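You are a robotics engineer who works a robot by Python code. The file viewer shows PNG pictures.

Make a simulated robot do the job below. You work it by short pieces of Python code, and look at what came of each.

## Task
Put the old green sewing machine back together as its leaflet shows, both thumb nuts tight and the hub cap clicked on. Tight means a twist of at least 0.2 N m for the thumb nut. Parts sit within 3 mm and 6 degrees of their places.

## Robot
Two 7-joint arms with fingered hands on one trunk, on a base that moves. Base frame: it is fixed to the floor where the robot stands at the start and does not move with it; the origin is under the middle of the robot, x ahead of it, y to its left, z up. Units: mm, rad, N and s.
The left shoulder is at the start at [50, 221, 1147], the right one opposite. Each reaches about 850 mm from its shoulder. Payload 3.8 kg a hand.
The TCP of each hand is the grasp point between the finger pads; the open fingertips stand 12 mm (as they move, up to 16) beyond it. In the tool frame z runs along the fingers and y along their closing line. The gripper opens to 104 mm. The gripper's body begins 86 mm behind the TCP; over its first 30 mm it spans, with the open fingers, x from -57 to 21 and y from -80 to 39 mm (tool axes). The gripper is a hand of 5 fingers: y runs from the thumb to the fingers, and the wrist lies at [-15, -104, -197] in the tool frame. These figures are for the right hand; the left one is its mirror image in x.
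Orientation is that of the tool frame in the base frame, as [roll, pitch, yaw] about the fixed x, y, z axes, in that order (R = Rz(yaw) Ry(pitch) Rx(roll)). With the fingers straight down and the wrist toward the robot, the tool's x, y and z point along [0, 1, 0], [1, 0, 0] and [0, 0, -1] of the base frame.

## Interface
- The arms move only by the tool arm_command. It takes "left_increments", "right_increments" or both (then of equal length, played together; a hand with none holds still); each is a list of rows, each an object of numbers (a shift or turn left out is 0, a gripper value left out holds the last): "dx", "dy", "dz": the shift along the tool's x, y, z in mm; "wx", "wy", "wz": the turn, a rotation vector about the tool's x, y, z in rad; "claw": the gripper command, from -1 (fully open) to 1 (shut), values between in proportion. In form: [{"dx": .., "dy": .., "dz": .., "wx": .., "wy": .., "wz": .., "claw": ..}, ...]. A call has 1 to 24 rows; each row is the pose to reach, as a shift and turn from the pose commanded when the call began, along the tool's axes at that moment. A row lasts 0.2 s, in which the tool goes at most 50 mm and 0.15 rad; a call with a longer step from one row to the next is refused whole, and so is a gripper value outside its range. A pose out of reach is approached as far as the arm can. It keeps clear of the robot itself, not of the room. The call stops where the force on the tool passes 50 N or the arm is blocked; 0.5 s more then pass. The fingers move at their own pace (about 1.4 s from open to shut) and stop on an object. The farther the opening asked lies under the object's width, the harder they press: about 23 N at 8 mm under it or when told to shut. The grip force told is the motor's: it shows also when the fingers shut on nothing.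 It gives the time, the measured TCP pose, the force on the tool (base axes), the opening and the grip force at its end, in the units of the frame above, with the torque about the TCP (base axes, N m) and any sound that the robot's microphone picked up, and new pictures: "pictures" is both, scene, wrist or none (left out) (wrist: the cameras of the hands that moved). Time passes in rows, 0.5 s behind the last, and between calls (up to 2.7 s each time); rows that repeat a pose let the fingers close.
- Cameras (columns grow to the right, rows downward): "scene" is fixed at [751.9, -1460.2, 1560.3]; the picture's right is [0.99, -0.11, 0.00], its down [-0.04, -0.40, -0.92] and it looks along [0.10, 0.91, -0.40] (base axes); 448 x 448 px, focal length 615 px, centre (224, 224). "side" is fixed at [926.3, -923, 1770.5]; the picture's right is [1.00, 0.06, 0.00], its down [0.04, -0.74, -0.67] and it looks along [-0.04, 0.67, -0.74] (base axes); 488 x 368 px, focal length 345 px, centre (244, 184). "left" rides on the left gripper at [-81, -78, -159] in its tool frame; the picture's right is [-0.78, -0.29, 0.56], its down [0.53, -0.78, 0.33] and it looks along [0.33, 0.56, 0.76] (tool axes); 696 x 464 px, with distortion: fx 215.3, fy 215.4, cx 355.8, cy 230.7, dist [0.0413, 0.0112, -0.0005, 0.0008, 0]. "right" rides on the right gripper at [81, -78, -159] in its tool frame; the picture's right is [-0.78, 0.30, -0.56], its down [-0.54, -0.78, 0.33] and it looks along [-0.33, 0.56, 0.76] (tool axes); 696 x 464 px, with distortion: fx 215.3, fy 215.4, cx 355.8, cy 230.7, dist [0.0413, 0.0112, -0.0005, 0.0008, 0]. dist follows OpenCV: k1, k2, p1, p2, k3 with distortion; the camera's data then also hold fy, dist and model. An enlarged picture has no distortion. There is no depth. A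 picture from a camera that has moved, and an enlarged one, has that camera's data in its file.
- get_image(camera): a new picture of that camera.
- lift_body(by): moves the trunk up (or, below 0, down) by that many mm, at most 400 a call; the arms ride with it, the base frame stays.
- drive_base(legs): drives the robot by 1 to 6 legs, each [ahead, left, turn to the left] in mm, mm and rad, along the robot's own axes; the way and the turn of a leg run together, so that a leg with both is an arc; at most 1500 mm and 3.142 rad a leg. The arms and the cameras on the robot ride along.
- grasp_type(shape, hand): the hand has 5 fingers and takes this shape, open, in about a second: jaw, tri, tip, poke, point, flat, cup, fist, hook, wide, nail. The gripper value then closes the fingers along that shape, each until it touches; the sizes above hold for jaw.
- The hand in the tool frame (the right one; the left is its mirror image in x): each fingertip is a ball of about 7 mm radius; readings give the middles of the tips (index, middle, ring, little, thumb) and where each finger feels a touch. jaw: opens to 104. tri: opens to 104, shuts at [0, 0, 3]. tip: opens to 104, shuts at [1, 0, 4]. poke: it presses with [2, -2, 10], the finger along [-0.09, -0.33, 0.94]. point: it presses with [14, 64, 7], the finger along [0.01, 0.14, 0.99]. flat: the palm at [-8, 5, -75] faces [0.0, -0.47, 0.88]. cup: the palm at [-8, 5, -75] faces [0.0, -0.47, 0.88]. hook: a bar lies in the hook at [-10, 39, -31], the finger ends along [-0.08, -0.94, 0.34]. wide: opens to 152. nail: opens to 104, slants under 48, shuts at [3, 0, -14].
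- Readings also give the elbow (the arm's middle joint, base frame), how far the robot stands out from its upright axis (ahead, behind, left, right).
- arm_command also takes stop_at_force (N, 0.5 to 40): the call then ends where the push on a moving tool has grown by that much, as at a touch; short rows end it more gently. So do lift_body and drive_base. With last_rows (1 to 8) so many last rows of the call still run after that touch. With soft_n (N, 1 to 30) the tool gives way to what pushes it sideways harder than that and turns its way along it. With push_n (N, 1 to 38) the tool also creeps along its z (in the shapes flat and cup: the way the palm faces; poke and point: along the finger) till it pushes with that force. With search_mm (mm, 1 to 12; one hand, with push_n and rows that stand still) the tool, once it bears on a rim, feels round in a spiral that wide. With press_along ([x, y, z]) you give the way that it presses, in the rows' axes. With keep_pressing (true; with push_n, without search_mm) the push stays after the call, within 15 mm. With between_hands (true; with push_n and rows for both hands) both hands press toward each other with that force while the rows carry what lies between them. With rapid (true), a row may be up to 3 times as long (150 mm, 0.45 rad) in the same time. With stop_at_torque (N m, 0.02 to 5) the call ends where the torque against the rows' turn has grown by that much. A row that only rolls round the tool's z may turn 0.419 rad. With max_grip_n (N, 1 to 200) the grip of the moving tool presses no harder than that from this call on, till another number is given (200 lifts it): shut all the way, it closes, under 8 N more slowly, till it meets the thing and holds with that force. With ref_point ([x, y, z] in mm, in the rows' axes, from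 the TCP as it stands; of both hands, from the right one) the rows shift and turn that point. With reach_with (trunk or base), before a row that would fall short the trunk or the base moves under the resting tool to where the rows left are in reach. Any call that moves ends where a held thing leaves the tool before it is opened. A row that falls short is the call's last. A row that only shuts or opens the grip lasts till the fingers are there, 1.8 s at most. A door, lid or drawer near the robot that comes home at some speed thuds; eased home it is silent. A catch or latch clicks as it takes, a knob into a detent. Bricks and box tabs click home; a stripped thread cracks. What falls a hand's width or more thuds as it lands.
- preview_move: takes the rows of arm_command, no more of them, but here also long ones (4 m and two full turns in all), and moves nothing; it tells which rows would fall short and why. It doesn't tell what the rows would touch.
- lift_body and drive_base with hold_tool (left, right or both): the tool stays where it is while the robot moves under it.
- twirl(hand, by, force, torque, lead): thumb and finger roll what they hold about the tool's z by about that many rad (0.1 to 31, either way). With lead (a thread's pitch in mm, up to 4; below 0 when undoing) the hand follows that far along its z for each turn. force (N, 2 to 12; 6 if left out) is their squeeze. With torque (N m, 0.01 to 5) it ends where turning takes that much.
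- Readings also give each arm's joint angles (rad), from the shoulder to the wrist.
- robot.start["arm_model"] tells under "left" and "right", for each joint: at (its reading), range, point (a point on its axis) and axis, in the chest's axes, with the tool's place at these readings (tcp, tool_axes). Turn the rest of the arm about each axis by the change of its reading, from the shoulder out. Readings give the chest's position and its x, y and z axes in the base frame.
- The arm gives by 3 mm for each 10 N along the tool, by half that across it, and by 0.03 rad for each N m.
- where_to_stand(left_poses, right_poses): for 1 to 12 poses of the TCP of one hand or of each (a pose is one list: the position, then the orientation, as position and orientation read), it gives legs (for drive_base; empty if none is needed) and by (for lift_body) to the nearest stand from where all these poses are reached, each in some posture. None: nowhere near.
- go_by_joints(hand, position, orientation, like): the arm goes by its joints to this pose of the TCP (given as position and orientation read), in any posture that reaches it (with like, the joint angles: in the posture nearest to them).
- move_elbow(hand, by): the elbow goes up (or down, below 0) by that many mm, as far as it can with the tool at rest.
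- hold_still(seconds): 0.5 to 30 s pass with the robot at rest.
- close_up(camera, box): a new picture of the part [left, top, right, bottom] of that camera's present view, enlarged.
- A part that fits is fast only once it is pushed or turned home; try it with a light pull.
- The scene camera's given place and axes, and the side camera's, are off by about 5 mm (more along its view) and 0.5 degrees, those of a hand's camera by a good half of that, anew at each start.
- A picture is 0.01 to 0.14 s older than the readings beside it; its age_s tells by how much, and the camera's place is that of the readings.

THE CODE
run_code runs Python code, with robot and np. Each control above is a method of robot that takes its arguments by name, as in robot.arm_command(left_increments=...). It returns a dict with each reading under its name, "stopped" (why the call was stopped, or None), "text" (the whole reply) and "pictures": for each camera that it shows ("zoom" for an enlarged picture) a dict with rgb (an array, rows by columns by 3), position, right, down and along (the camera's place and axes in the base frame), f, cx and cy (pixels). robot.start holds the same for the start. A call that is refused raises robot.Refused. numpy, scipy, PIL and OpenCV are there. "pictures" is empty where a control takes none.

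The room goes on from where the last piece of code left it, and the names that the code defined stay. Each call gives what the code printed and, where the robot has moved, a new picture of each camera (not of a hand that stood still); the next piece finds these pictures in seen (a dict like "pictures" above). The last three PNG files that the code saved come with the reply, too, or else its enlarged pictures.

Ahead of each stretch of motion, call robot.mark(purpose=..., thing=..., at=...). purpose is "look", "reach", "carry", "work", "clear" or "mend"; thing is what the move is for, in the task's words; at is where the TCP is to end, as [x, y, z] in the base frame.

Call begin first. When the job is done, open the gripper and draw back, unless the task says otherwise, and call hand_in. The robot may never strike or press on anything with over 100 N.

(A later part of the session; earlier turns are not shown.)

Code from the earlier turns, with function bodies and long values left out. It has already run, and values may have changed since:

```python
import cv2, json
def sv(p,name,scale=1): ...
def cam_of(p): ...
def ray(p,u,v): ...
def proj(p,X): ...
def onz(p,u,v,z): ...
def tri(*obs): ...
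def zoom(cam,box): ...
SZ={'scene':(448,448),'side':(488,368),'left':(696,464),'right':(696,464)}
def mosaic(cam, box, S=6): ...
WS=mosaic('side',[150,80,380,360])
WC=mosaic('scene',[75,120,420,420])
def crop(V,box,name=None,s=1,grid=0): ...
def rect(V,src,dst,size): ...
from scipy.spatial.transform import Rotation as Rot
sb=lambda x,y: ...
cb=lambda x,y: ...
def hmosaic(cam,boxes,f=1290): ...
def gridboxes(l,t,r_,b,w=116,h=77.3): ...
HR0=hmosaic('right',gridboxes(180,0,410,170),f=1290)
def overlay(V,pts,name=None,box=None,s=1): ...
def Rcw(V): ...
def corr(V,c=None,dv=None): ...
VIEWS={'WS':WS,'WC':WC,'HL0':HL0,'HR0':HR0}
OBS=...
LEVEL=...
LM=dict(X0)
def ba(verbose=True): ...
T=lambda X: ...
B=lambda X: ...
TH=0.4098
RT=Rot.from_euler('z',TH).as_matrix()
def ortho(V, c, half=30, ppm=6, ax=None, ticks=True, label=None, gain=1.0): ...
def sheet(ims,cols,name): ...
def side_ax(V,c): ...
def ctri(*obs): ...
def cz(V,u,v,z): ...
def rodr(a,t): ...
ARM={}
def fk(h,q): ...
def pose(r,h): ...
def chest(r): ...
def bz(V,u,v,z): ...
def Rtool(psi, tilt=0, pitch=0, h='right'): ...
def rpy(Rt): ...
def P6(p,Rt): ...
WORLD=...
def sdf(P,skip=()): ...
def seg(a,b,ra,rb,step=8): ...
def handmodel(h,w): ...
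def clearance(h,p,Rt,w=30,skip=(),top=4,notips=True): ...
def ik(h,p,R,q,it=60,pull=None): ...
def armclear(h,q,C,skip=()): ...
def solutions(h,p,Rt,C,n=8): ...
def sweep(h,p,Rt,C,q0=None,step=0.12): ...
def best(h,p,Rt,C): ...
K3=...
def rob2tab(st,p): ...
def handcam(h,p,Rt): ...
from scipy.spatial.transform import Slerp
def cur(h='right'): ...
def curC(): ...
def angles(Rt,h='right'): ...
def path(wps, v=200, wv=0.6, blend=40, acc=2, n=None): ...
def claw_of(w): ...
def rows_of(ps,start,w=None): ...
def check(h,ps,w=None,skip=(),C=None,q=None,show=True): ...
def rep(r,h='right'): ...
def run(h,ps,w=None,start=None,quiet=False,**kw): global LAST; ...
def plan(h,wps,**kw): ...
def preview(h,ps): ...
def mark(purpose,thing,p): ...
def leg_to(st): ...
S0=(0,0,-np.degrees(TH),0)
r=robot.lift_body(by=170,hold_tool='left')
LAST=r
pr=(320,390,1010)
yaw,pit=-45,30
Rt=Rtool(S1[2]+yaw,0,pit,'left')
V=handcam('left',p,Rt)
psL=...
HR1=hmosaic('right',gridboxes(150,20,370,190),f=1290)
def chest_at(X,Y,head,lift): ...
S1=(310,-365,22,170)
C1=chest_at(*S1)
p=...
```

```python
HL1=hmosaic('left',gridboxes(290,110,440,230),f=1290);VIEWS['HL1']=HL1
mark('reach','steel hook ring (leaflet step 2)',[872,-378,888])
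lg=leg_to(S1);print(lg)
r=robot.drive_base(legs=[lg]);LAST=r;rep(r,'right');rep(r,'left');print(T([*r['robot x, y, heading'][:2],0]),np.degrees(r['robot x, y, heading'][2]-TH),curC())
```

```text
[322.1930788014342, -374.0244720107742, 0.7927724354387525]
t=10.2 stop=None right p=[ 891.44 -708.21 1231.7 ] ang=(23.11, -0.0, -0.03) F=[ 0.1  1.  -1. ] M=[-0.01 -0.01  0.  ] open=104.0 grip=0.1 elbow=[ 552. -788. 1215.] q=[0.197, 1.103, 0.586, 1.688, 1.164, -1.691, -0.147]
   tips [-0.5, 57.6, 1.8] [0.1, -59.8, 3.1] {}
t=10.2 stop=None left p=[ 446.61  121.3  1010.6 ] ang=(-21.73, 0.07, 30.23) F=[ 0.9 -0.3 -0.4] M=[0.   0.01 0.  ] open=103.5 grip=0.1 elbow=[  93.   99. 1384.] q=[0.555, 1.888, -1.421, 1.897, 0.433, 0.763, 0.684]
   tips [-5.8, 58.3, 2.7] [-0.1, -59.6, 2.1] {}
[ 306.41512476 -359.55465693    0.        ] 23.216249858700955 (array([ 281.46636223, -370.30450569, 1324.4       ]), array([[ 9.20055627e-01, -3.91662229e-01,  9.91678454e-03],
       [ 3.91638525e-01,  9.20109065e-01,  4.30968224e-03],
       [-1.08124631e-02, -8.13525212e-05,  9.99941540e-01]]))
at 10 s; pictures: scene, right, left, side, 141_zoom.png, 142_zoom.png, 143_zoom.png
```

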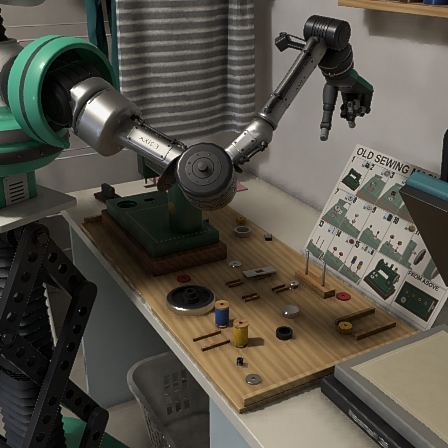

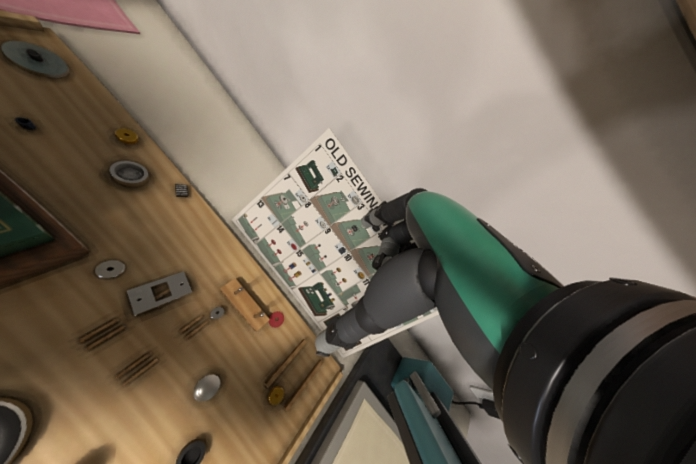

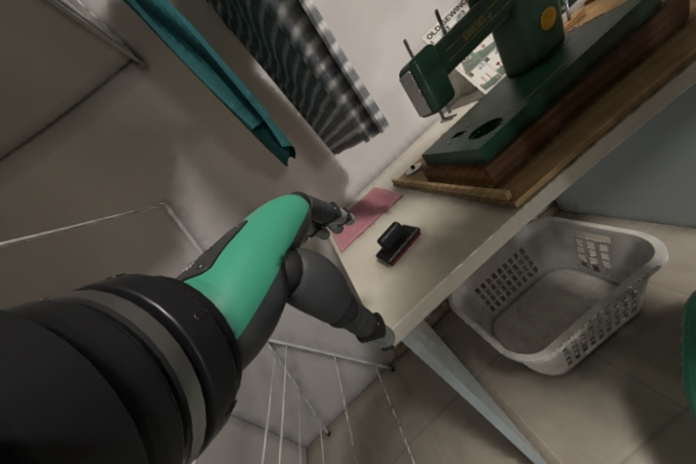

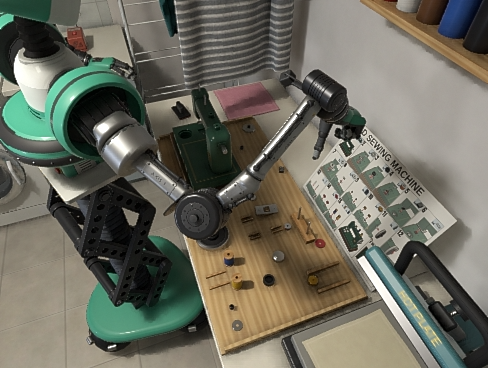

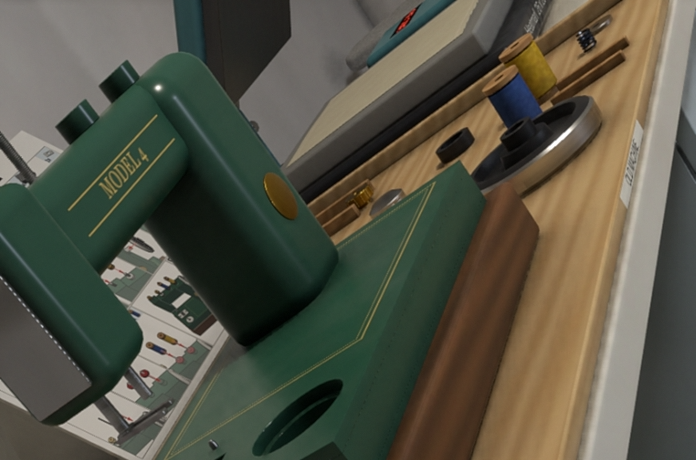

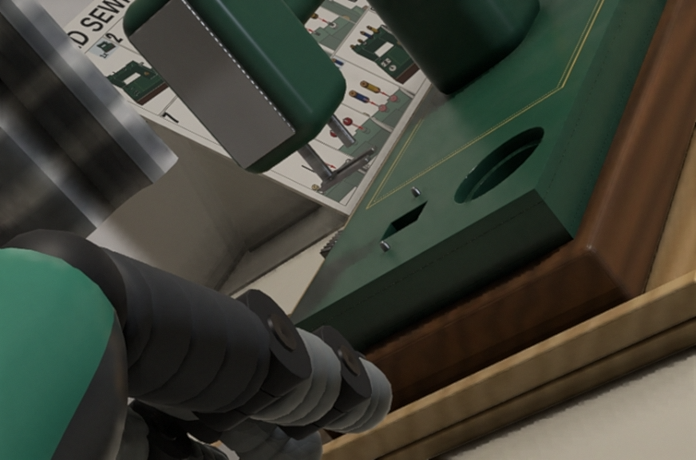

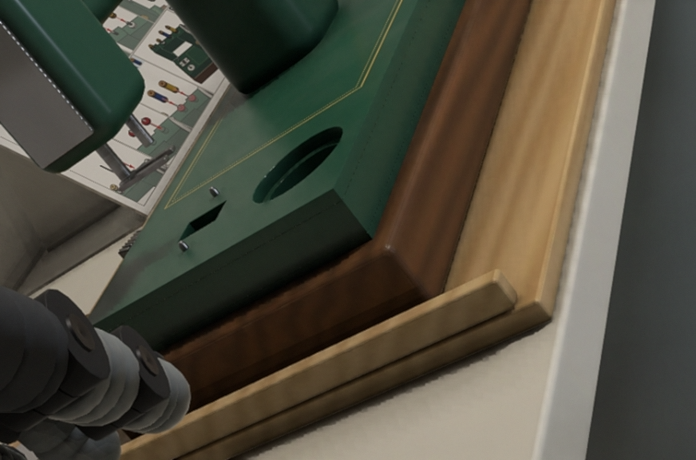

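```python
from scipy.ndimage import map_coordinates, gaussian_filter
from scipy.optimize import minimize
PXO=-0.5
HR2=hmosaic('right',gridboxes(60,110,330,464),f=1000);VIEWS['HR2']=HR2
HL2=hmosaic('left',gridboxes(385,0,600,190),f=1100);VIEWS['HL2']=HL2
AXT=(np.array([0,-1.,0]),np.array([1.,0,0]))
def fitc(V,c,radii,rng_=2.5,ax=None,free=0.0,ppm=8,arc=None,sig=0.25,gain=1.5):
    ax=AXT if ax is None else tuple(np.array(a,float) for a in ax);radii=np.atleast_1d(radii).astype(float);half=float(np.ceil(radii.max()+rng_+3))
    im=ortho(V,c,half,ppm,ax=ax,ticks=False,gain=gain);f=im.astype(float)
    gx=np.stack([gaussian_filter(f[...,k],sig*ppm,order=(0,1)) for k in range(3)]);gy=np.stack([gaussian_filter(f[...,k],sig*ppm,order=(1,0)) for k in range(3)])
    a=np.linspace(0,2*np.pi,120,endpoint=False) if arc is None else np.radians(np.concatenate([np.arange(s,e,2.) for s,e in arc]));ca,sa=np.cos(a),np.sin(a)
    def sc(x):
        t=0
        for r in radii:
            r=r+(x[2] if len(x)>2 else 0)
            u=(x[0]+r*ca+half)*ppm-.5;v=(-x[1]-r*sa+half)*ppm-.5
            g=np.stack([map_coordinates(gx[k],[v,u],order=1)*ca-map_coordinates(gy[k],[v,u],order=1)*sa for k in range(3)])
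            t+=np.mean(np.sqrt(np.linalg.norm(g,axis=0)+.05))
        return -t
    g=np.arange(-rng_,rng_+.01,0.33);b=min(((x,y) for x in g for y in g),key=sc)
    x0=np.r_[b,0] if free else np.array(b)
    s=minimize(sc,x0,method='Nelder-Mead',options=dict(initial_simplex=np.r_[[x0],x0+0.2*np.eye(len(x0))],xatol=.005,fatol=1e-5));x=s.x
    for r in radii:
        r=r+(x[2] if free else 0)
        for t in a[::3]: cv2.circle(im,(int(round((x[0]+r*np.cos(t)+half)*ppm-.5)),int(round((-x[1]-r*np.sin(t)+half)*ppm-.5))),1,(255,0,255),-1)
    return np.asarray(c,float)+x[0]*ax[0]+x[1]*ax[1],(x[2] if free else 0),im
def fitgold(V,c,sx,sy,rng_=3,ppm=8):
    # corner of the gold frame; lines run from it along sx*X' and sy*Y'
    half=24.;im=ortho(V,c,half,ppm,ticks=False,gain=1.5);f=im[...,0].astype(float);f=gaussian_filter(f,0.3*ppm)-gaussian_filter(f,1.5*ppm);t=np.arange(0,12,.25)
    def sc(x):
        X=np.r_[x[0]+sx*t,x[0]+0*t];Y=np.r_[x[1]+0*t,x[1]+sy*t]
        return -np.mean(map_coordinates(f,[(-X+half)*ppm-.5,(-Y+half)*ppm-.5],order=1))
    g=np.arange(-rng_,rng_+.01,0.25);b=np.array(min(((x,y) for x in g for y in g),key=sc));x=minimize(sc,b,method='Nelder-Mead',options=dict(initial_simplex=np.r_[[b],b+0.2*np.eye(2)],xatol=.005)).x
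    cv2.circle(im,(int(round((-x[1]+half)*ppm-.5)),int(round((-x[0]+half)*ppm-.5))),3,(255,0,255),-1)
    return np.asarray(c,float)+[x[0],x[1],0],0,im
RAD={'well':[26.8],'race':[21.7,17.0],'case':[16.3,11.0],'bobbin':[2.7],'discA':[3.5],'discB':[3.5],'feltA':[3.55],'feltB':[3.55],'blue':[4.0],'yellow':[4.0],'nutA':[3.3],'nutB':[3.3],'wheel':[7.5,12],'boss1':[3.2],'boss2':[3.2],'plateH1':[2.4],'plateH2':[2.4]}
GOLD={'goldFL':(1,-1),'goldFR':(1,1),'goldBR':(-1,1),'goldBL':(-1,-1)}
LM['goldBL']=B([741,-247.4,940.5]);LEVEL[0].append('goldBL');LM['springA']=B([820.3,-274.5,885.0])
def measure(V,k,rng_=2.5):
    c=T(LM[k])
    return fitgold(V,c,*GOLD[k],rng_=rng_) if k in GOLD else fitc(V,c,RAD[k],rng_)
def tile(im,label,n=200):
    im=cv2.resize(im,(n,n),interpolation=cv2.INTER_AREA if im.shape[0]>n else cv2.INTER_CUBIC);cv2.putText(im,label,(2,12),0,0.42,(255,255,0),1);return im
def auto(vn,ks,rng_=2.5,sig=0.8):
    global OBS
    V=VIEWS[vn];ims=[]
    for k in ks:
        c,_,im=measure(V,k,rng_);OBS=[o for o in OBS if not(o[0]==vn and o[1]==k)]
        OBS.append((vn,k,tuple(proj(corr(V),B(c))),sig));d=c-T(LM[k]);ims.append(tile(im,f'{vn} {k} {d[0]:.1f},{d[1]:.1f}'))
    return ims
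OBS=[(v,k,(u[0]+.5,u[1]+.5),s*1.5) for v,k,u,s in OBS]
ims=auto('WS',list(RAD)+['goldFL','goldFR','goldBR'],1.5,0.5)+auto('WC',list(RAD)+['goldFL','goldFR','goldBR'],2,0.5)
sheet(ims,8,'a.png')
ims=auto('HL0',['well','race','goldFL','goldFR','goldBL'])+auto('HR0',['feltA','discB','blue','yellow','nutB','wheel','plateH1','plateH2','bobbin'])+auto('HR1',['feltA','discA','discB','blue','yellow','nutB','wheel','plateH1','plateH2','bobbin','case','goldFR','goldBR'],3)+auto('HL1',['well','goldFL','goldFR'],3)+auto('HL2',['well','goldFL','goldBL'],4)
sheet(ims,8,'b.png')
sv(overlay(corr(HR2),LM),'c.png')
```

```text
at 10 s; pictures: a.png, b.png, c.png
```

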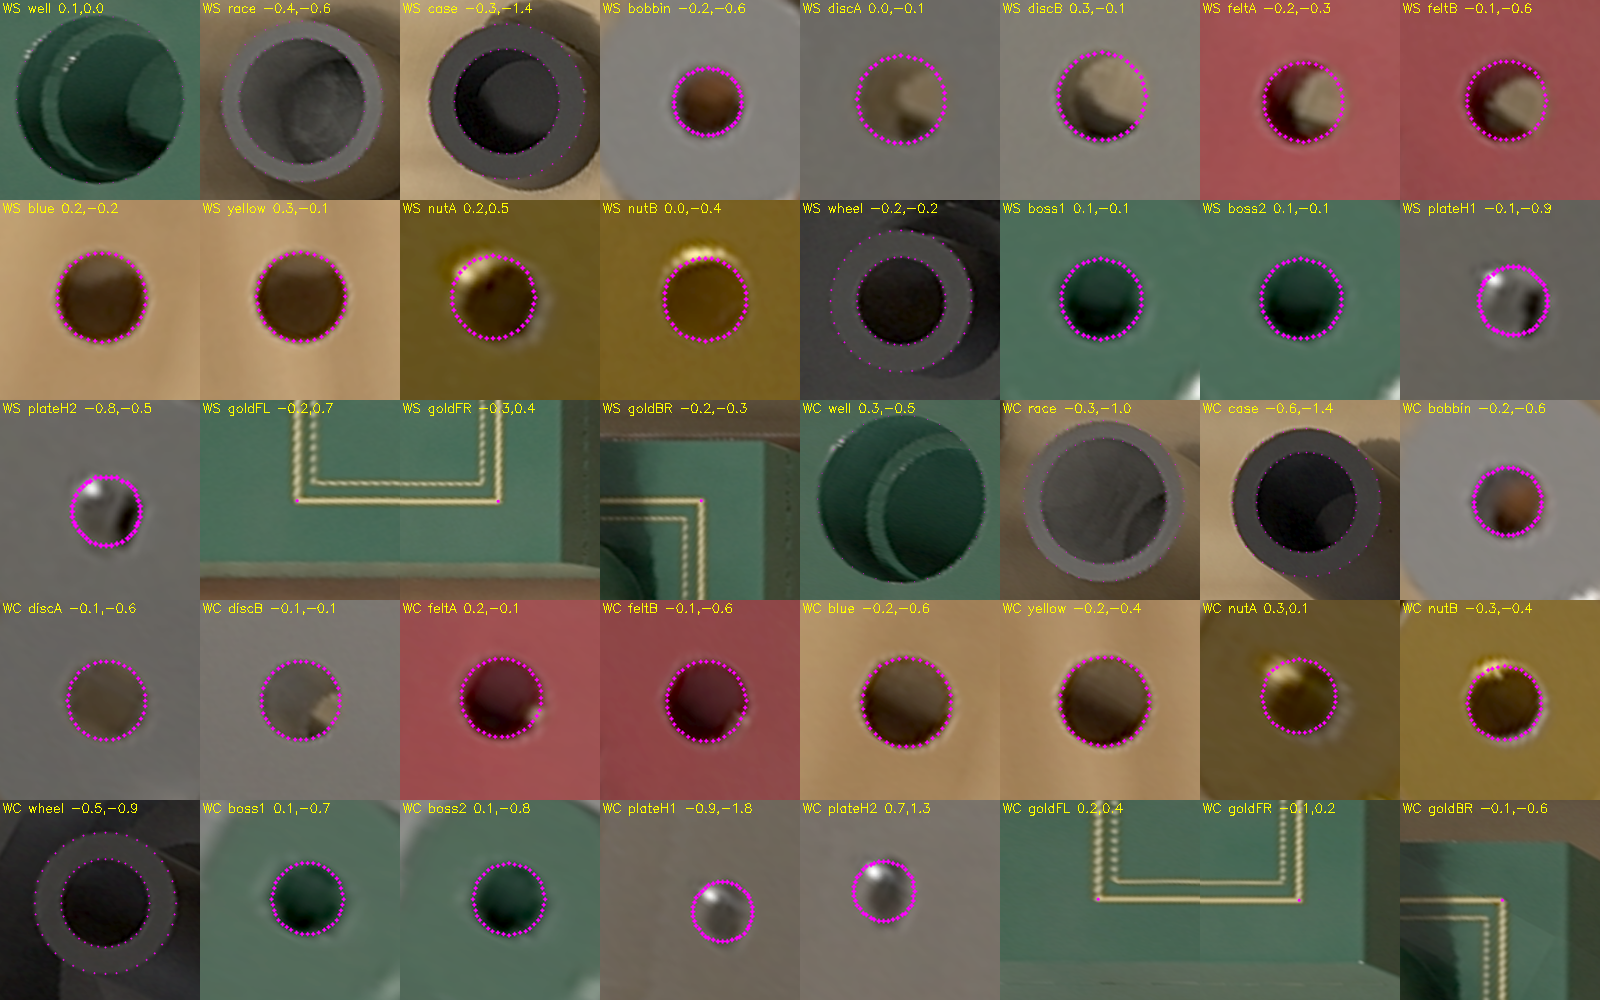

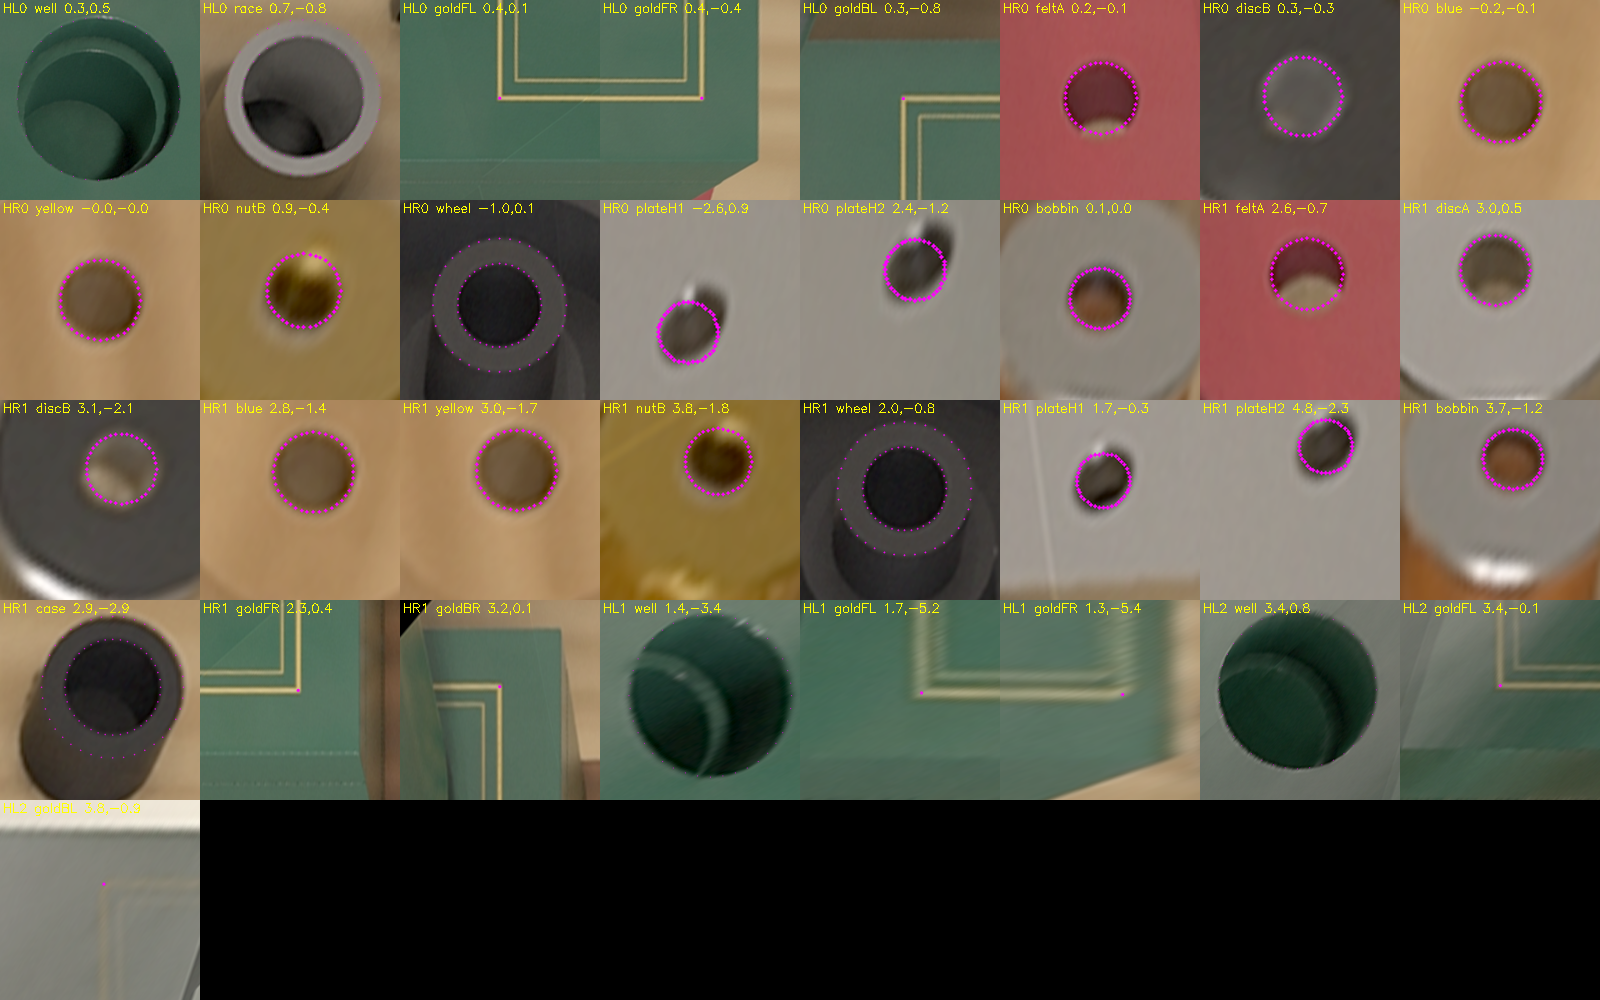

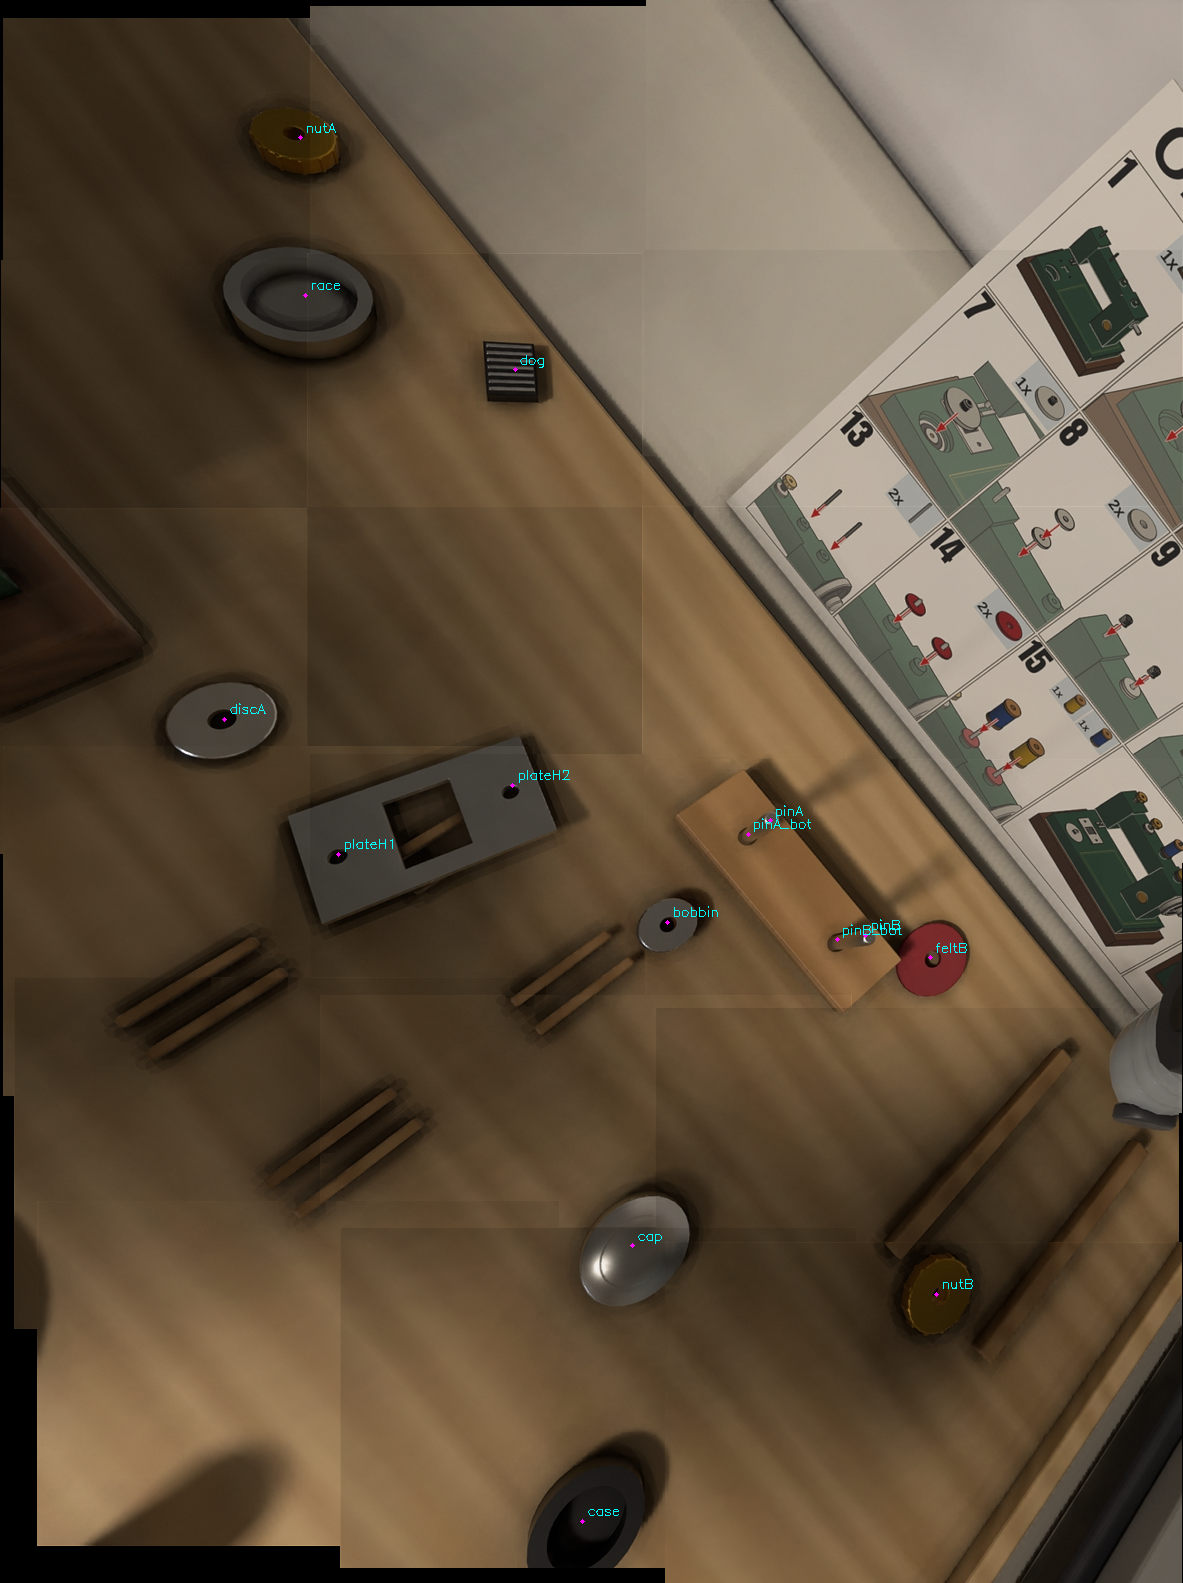

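```python
LEVEL=[g for g in LEVEL if 'plateH1' not in g]
OBS=[o if o[1][:6]!='plateH' else (o[0],o[1],o[2],2.0) for o in OBS]
ims=auto('HR2',['race','nutA','discA','plateH1','plateH2','bobbin','feltB','nutB'],3)
ba()
ims+=auto('HR2',['race','nutA','discA','plateH1','plateH2','bobbin','feltB','nutB'],1)+auto('HR1',['feltA','discA','discB','blue','yellow','nutB','wheel','bobbin','case','goldFR','goldBR'],1)+auto('HL1',['well','goldFL','goldFR'],2)+auto('HL2',['well','goldFL','goldBL'],2)
ba();sheet(ims,8,'a.png')
for v in VIEWS:
    if 'dv' in VIEWS[v]: print(v,VIEWS[v]['dv'][:3].round(2),VIEWS[v]['dv'][3:].round(4))
for k in LM: print(k,T(LM[k]).round(2),end='; ')
```

```text
cost 21.727947543485918 177
[]
scene [-0.23  2.32 -0.48] [-0.0043 -0.0047 -0.0038]
side [ 2.56  1.28 -4.63] [ 0.0077 -0.0017  0.0005]
left [-1.33 -0.43 -6.2 ] [ 0.0001  0.003  -0.0005]
right [-0.14  0.62  1.44] [-0.0021  0.008  -0.0045]
cost 21.757456871441118 177
[]
scene [-0.17  2.28 -0.42] [-0.0043 -0.0047 -0.0039]
side [ 2.55  1.22 -4.64] [ 0.0077 -0.0017  0.0004]
left [-1.38 -0.45 -6.32] [ 0.0001  0.003  -0.0006]
right [-0.15  0.58  1.36] [-0.0021  0.0081 -0.0045]
HL0 [-0.1   0.09  0.11] [-0.0008 -0.0004  0.0002]
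HR0 [ 0.12 -0.15 -0.01] [0.0008 0.0007 0.0004]
HR1 [-0.14  0.19 -0.01] [-0.0007 -0.0008 -0.0011]
HL1 [-0.06  0.02  0.  ] [-0.     -0.0004 -0.0001]
HR2 [ 0.02 -0.02  0.04] [-0.0001  0.0004  0.0005]
HL2 [ 0.14 -0.13 -0.16] [ 0.0009  0.001  -0.0001]
stud1_top [ 696.13 -188.79 1137.03]; stud2_top [ 696.65 -258.75 1134.81]; stud1_bot [ 696.15 -188.77 1107.73]; stud2_bot [ 696.66 -258.72 1097.66]; boss1 [ 696.68 -327.79 1109.65]; boss2 [ 696.72 -392.73 1109.64]; shaft [ 697.84 -465.74 1061.49]; bedFL [ 585.01 -139.57  942.85]; bedFR [ 585.16 -463.15  942.81]; bedBR [ 753.33 -465.06  942.86]; well [ 623.4  -193.3   942.75]; pinL [ 687.97 -167.34  946.33]; pinR [ 687.76 -219.58  946.33]; goldFL [ 599.25 -247.66  942.97]; goldFR [ 599.35 -448.3   942.93]; goldBR [ 739.66 -448.28  942.88]; knob [ 890.42 -164.83  888.84]; nutA [ 907.61 -310.11  886.79]; race [ 871.13 -378.85  887.73]; dog [ 916.79 -433.49  881.4 ]; discA [ 768.31 -516.64  876.66]; feltA [ 630.14 -521.04  876.75]; plateH1 [ 767.28 -580.57  881.3 ]; plateH2 [ 817.48 -593.6   884.86]; wheel [ 596.18 -625.12  904.68]; blue [ 616.29 -726.13  920.69]; yellow [ 614.63 -801.4   920.69]; springB [ 580.35 -856.73  886.47]; discB [ 578.9  -905.37  876.66]; case [ 702.16 -819.7   884.62]; cap [ 757.16 -760.73  886.2 ]; bobbin [ 828.39 -672.7   884.28]; nutB [ 816.37 -864.44  886.77]; feltB [ 897.16 -760.31  876.74]; pinA [ 868.86 -664.18  948.9 ]; pinB [ 869.18 -722.99  947.48]; pinA_bot [ 869.59 -663.41  890.45]; pinB_bot [ 869.88 -723.48  890.54]; springA [ 820.3 -274.5  885. ]; goldBL [ 739.78 -248.06  942.87];
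at 10 s; pictures: a.png
```

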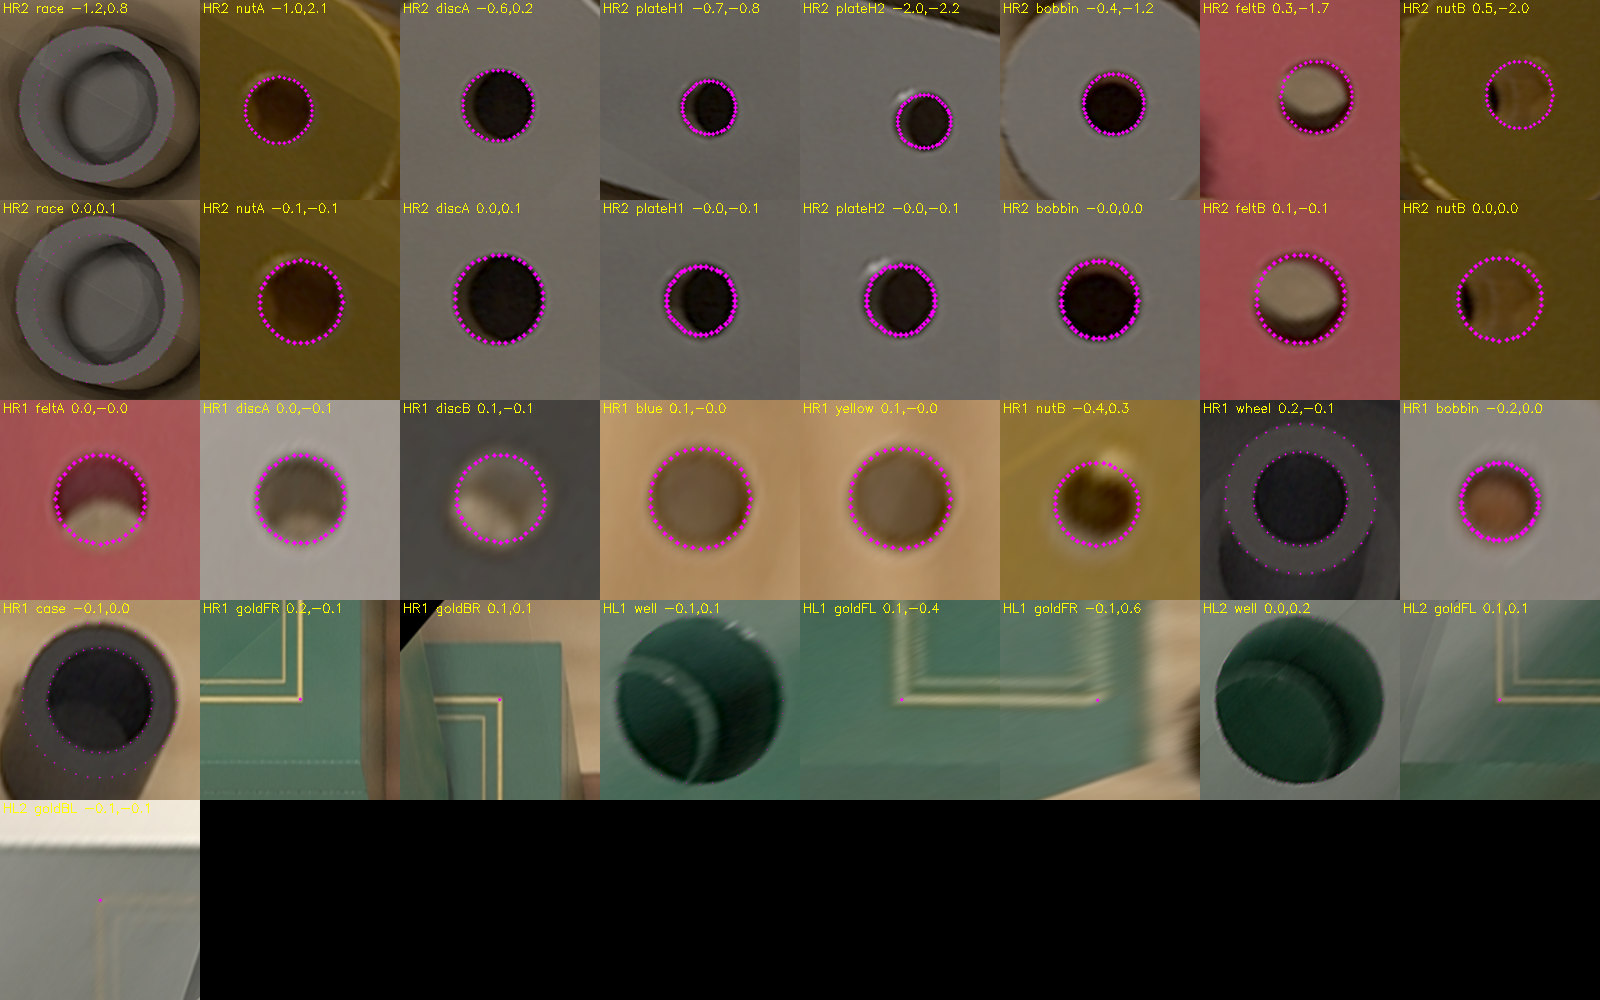

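```python
sh=np.array([-1.2,-1.0,2.3])
for k in WORLD: WORLD[k]=(np.array(WORLD[k][0])+sh,np.array(WORLD[k][1])+sh,WORLD[k][2])
LM['springA']=B(ctri((WS,551.5,399.5),(WC,790.5,597.5))[0])
def armclear(h,q,C,skip=()):
    p,R,P,A=fk(h,q);P=P@C[1].T+C[0]
    S=np.r_[seg(P[1],P[3],45,40,25),[[*P[3],68]],seg(P[3],P[4],45,35,25),seg(P[4],P[5],33,33,25)]
    d,ks=sdf(S[:,:3],skip);d=d-S[:,3:4];i=np.unravel_index(d.argmin(),d.shape);return round(float(d.min())),ks[i[1]]
L=lambda k:T(LM[k])
C=curC()
for t in(-30,-20,-10,0,20,30):
    print(t,[(psi,clearance('right',L('well')+[0,0,11],Rtool(psi,t),46,skip=('bed',),top=1)[0][1]) for psi in(-50,-35,-20,-5,10,45,70,90,110)])
for a in[(-20,-20),(-35,-20),(-10,-20),(80,30)]:
    s=sweep('right',L('well')+[0,0,11],Rtool(*a),C,step=0.25);print(a,[(o[0],o[1][0],int(o[3][2])) for o in s])
for a in[(70,-20),(45,-20),(20,-20),(0,-20)]:
    print(a,clearance('right',L('race')+[0,0,3],Rtool(*a),60))
    s=sweep('right',L('race')+[0,0,3],Rtool(*a),C,step=0.25);print([(o[0],o[1][0],int(o[3][2])) for o in s])
sheet([ortho(V,(L('plateH1')+L('plateH2'))/2,45,6,gain=1.5) for V in(HR2,WS)]+[ortho(WC,(L('plateH1')+L('plateH2'))/2,45,6,ax=([.968,-.251,0],[0,0,1]),gain=1.5),ortho(HR0,L('plateH1'),45,6,ax=([-.251,-.968,0],[0,0,1]),gain=1.5)],2,'a.png')
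```

```text
-30 [(-50, 25.3), (-35, 22.3), (-20, 13.9), (-5, 7.1), (10, 0.0), (45, -22.3), (70, -50.4), (90, -46.9), (110, -42.0)]
-20 [(-50, 25.1), (-35, 16.9), (-20, 9.0), (-5, 3.4), (10, -0.3), (45, -16.6), (70, -31.0), (90, -45.9), (110, -48.7)]
-10 [(-50, 15.9), (-35, 8.7), (-20, 4.1), (-5, 2.3), (10, -4.0), (45, -18.5), (70, -32.2), (90, -28.7), (110, -41.4)]
0 [(-50, 5.2), (-35, 1.9), (-20, 0.8), (-5, -0.3), (10, -2.6), (45, -15.8), (70, -19.2), (90, -14.6), (110, -22.8)]
20 [(-50, -31.2), (-35, -12.6), (-20, -7.5), (-5, -2.3), (10, 1.1), (45, 1.6), (70, 3.1), (90, 8.2), (110, 15.4)]
30 [(-50, -31.7), (-35, -18.3), (-20, -9.3), (-5, -3.2), (10, 3.5), (45, 7.9), (70, 10.9), (90, 16.6), (110, 24.0)]
(-20, -20) [(0.11, 143, 1057), (0.23, 143, 1042), (0.34, 143, 1034), (0.33, 119, 1032), (0.26, 104, 1036), (0.2, 93, 1046), (0.16, 89, 1060), (0.13, 76, 1078), (0.12, 55, 1100), (0.13, 41, 1124), (0.15, 36, 1151), (0.18, 41, 1180), (0.23, 55, 1212), (0.21, 71, 1245), (0.1, 93, 1280)]
(-35, -20) [(0.05, 86, 1044), (0.11, 107, 1037), (0.2, 129, 1036), (0.22, 146, 1040), (0.12, 146, 1051), (0.0, 146, 1069)]
(-10, -20) [(0.06, 139, 1067), (0.2, 139, 1048), (0.32, 139, 1036), (0.44, 132, 1031), (0.41, 111, 1033), (0.35, 95, 1040), (0.31, 95, 1053), (0.28, 88, 1070), (0.26, 67, 1091), (0.26, 49, 1115), (0.27, 39, 1141), (0.29, 39, 1170), (0.33, 49, 1201), (0.37, 64, 1234), (0.28, 83, 1268), (0.17, 101, 1303), (0.06, 114, 1338)]
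(80, 30) [(0.1, 124, 1064), (0.24, 124, 1046), (0.37, 124, 1035), (0.39, 124, 1031), (0.39, 110, 1034), (0.39, 97, 1043), (0.39, 99, 1058), (0.39, 84, 1077), (0.39, 68, 1100), (0.39, 55, 1125), (0.39, 48, 1152), (0.39, 48, 1182), (0.39, 56, 1214), (0.39, 70, 1247), (0.39, 83, 1282), (0.33, 97, 1317), (0.23, 108, 1351), (0.15, 116, 1383), (0.08, 121, 1410), (0.02, 124, 1432)]
(70, -20) [('index/board', 20.4), ('thumb/board', 22.8), ('index/table', 30.9), ('little/board', 31.5)]
[(0.08, 115, 1263), (0.23, 115, 1251), (0.39, 115, 1239), (0.53, 115, 1225), (0.67, 115, 1212), (0.81, 115, 1197), (0.94, 115, 1182), (0.95, 115, 1167), (0.88, 112, 1152), (0.81, 102, 1137), (0.73, 91, 1124), (0.66, 79, 1112), (0.58, 64, 1103), (0.51, 48, 1097), (0.45, 31, 1094), (0.4, 13, 1095), (0.36, -4, 1099), (0.33, -17, 1107), (0.27, -18, 1117), (0.22, -17, 1130), (0.18, -19, 1144), (0.14, -10, 1160), (0.13, 1, 1178), (0.12, 13, 1196), (0.14, 29, 1214), (0.16, 46, 1233), (0.2, 62, 1251), (0.25, 75, 1268), (0.14, 88, 1284)]
(45, -20) [('index/board', 20.4), ('thumb/board', 22.8), ('index/table', 30.9), ('little/board', 31.5)]
[(0.11, 115, 1290), (0.29, 115, 1282), (0.46, 115, 1272), (0.62, 115, 1260), (0.77, 115, 1248), (0.9, 114, 1234), (1.02, 113, 1220), (1.12, 111, 1204), (1.15, 109, 1187), (1.15, 105, 1169), (1.15, 101, 1150), (1.14, 95, 1130), (1.04, 88, 1111), (0.95, 79, 1092), (0.83, 68, 1077), (0.71, 55, 1066), (0.59, 40, 1060), (0.47, 24, 1058), (0.36, 7, 1062), (0.25, -10, 1070), (0.16, -26, 1082), (0.09, -29, 1098), (0.02, -32, 1116)]
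(20, -20) [('index/board', 20.4), ('thumb/board', 22.8), ('index/table', 30.9), ('little/board', 31.5)]
[(0.09, -27, 1062), (0.2, -14, 1049), (0.33, 0, 1042), (0.47, 12, 1040), (0.61, 23, 1045), (0.76, 33, 1055), (0.9, 42, 1071), (0.91, 48, 1091), (0.91, 53, 1113), (0.91, 58, 1135), (0.91, 60, 1157), (0.91, 61, 1176), (0.91, 61, 1194), (0.91, 61, 1211), (0.91, 61, 1227), (0.88, 61, 1241), (0.71, 61, 1256), (0.56, 61, 1269), (0.42, 61, 1282), (0.31, 61, 1293), (0.21, 61, 1303), (0.13, 61, 1312), (0.06, 61, 1320)]
(0, -20) [('wrist/pillar', -9.3), ('wrist/shaft', 4.6), ('index/board', 20.4), ('flange/pillar', 20.8)]
[(0.03, -27, 1056), (0.16, -27, 1044), (0.3, -23, 1036), (0.45, -17, 1035), (0.6, -10, 1040), (0.75, -3, 1051), (0.8, 3, 1067), (0.8, 9, 1086), (0.8, 15, 1108), (0.8, 15, 1131), (0.8, 15, 1152), (0.8, 15, 1172), (0.8, 15, 1191), (0.8, 15, 1208), (0.8, 15, 1224), (0.8, 15, 1241), (0.65, 15, 1257), (0.48, 15, 1274), (0.31, 15, 1292), (0.16, 15, 1310), (0.02, 15, 1327)]
at 10 s; pictures: a.png
```

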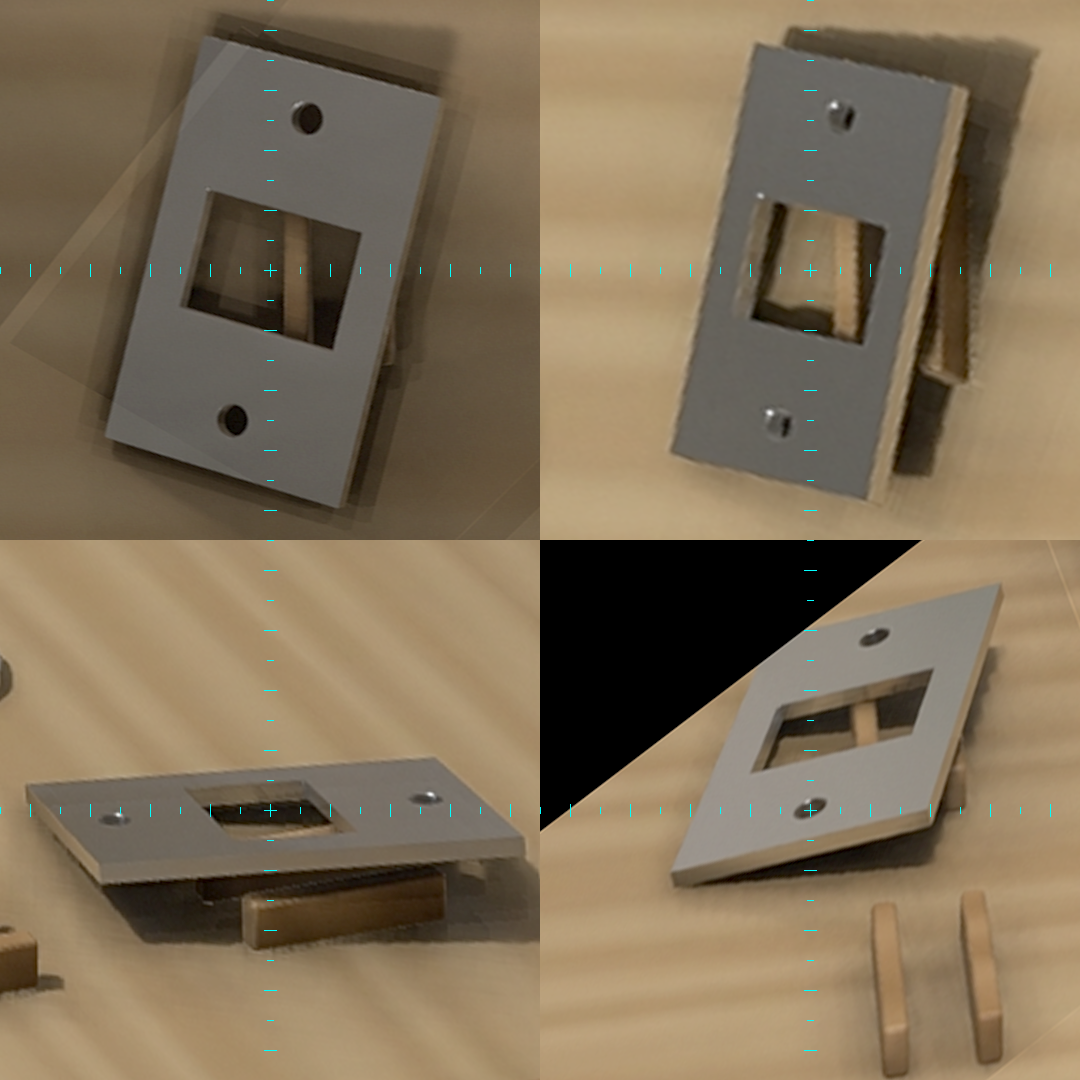

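```python
def tipsT(h='right'):
    p,R=cur(h);f=np.array(LAST[h+'_fingertips']);return p+R@f[0],p+R@f[4]
def snap(cam,c,half,name=None,minpx=None):
    # enlarged picture round table point c, about +-half mm
    V0=dict(robot.get_image(camera=cam)['pictures'][cam],cam=cam);W=corr(V0)
    pts=np.array([B(np.asarray(c)+half*np.array(d)) for d in[(1,0,0),(-1,0,0),(0,1,0),(0,-1,0),(0,0,.5),(0,0,-.5)]]);uv=proj(W,pts);lo,hi=uv.min(0),uv.max(0)
    Wd,Hd=SZ[cam];w=max(hi[0]-lo[0],(hi[1]-lo[1])*Wd/Hd,Wd/6);h=w*Hd/Wd;m=(lo+hi)/2
    l=min(max(m[0]-w/2,0),Wd-w);t=min(max(m[1]-h/2,0),Hd-h)
    V=dict(zoom(cam,[l,t,l+w,t+h]),cam=cam)
    if name: VIEWS[name]=V
    return V
def drawtips(V,h='right',im=None):
    im=V['rgb'].copy() if im is None else im;W=corr(V)
    for c in tipsT(h):
        d=B(c)-W['position'];d/=np.linalg.norm(d);e1=np.cross(d,[0,0,1.]);e1/=np.linalg.norm(e1);e2=np.cross(d,e1)
        for a in np.linspace(0,6.283,40):
            u,v=proj(W,B(c)+7*(np.cos(a)*e1+np.sin(a)*e2))+PXO;cv2.circle(im,(int(round(u)),int(round(v))),1,(255,0,255),-1)
    return im
ims=[drawtips(snap('right',c,15)) for c in tipsT()]+[drawtips(snap(cm,c,15)) for cm in('scene','side') for c in tipsT()]
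sheet([cv2.resize(i,None,fx=1,fy=1) for i in ims],2,'a.png')
Rr=Rtool(45,-20)
ps=plan('right',[(L('race')+[0,-60,170],Rtool(42,-15)),(L('race')+[0,0,40],Rr)],blend=90,v=220);q=check('right',ps,62)
if True:
    mark('reach','steel hook ring (leaflet step 2)',L('race'))
    run('right',ps,w=62)
```

```text
right 13 rows; ik True hand ('cam/pillar', 50.5) 12 arm (81, 'shaft') margin 0.32 q [ 0.32  0.54 -0.17  1.46  1.06 -1.16 -0.25] elbow [ 558. -651. 1091.]
t=13.3 stop=None right p=[ 872.18 -378.32  927.5 ] ang=(45.14, -19.77, 0.09) F=[-0.5 -0.3  1.2] M=[-0.02  0.01  0.02] open=61.7 grip=0.1 elbow=[ 559. -648. 1094.] q=[0.321, 0.529, -0.171, 1.457, 1.052, -1.157, -0.253]
   tips [0.4, 38.7, 3.7] [-0.6, -39.7, 2.7] {"right joints allow a turn about the tool's z of": [2.618, -1.222]}
at 13 s; pictures: scene, right, side, a.png
```

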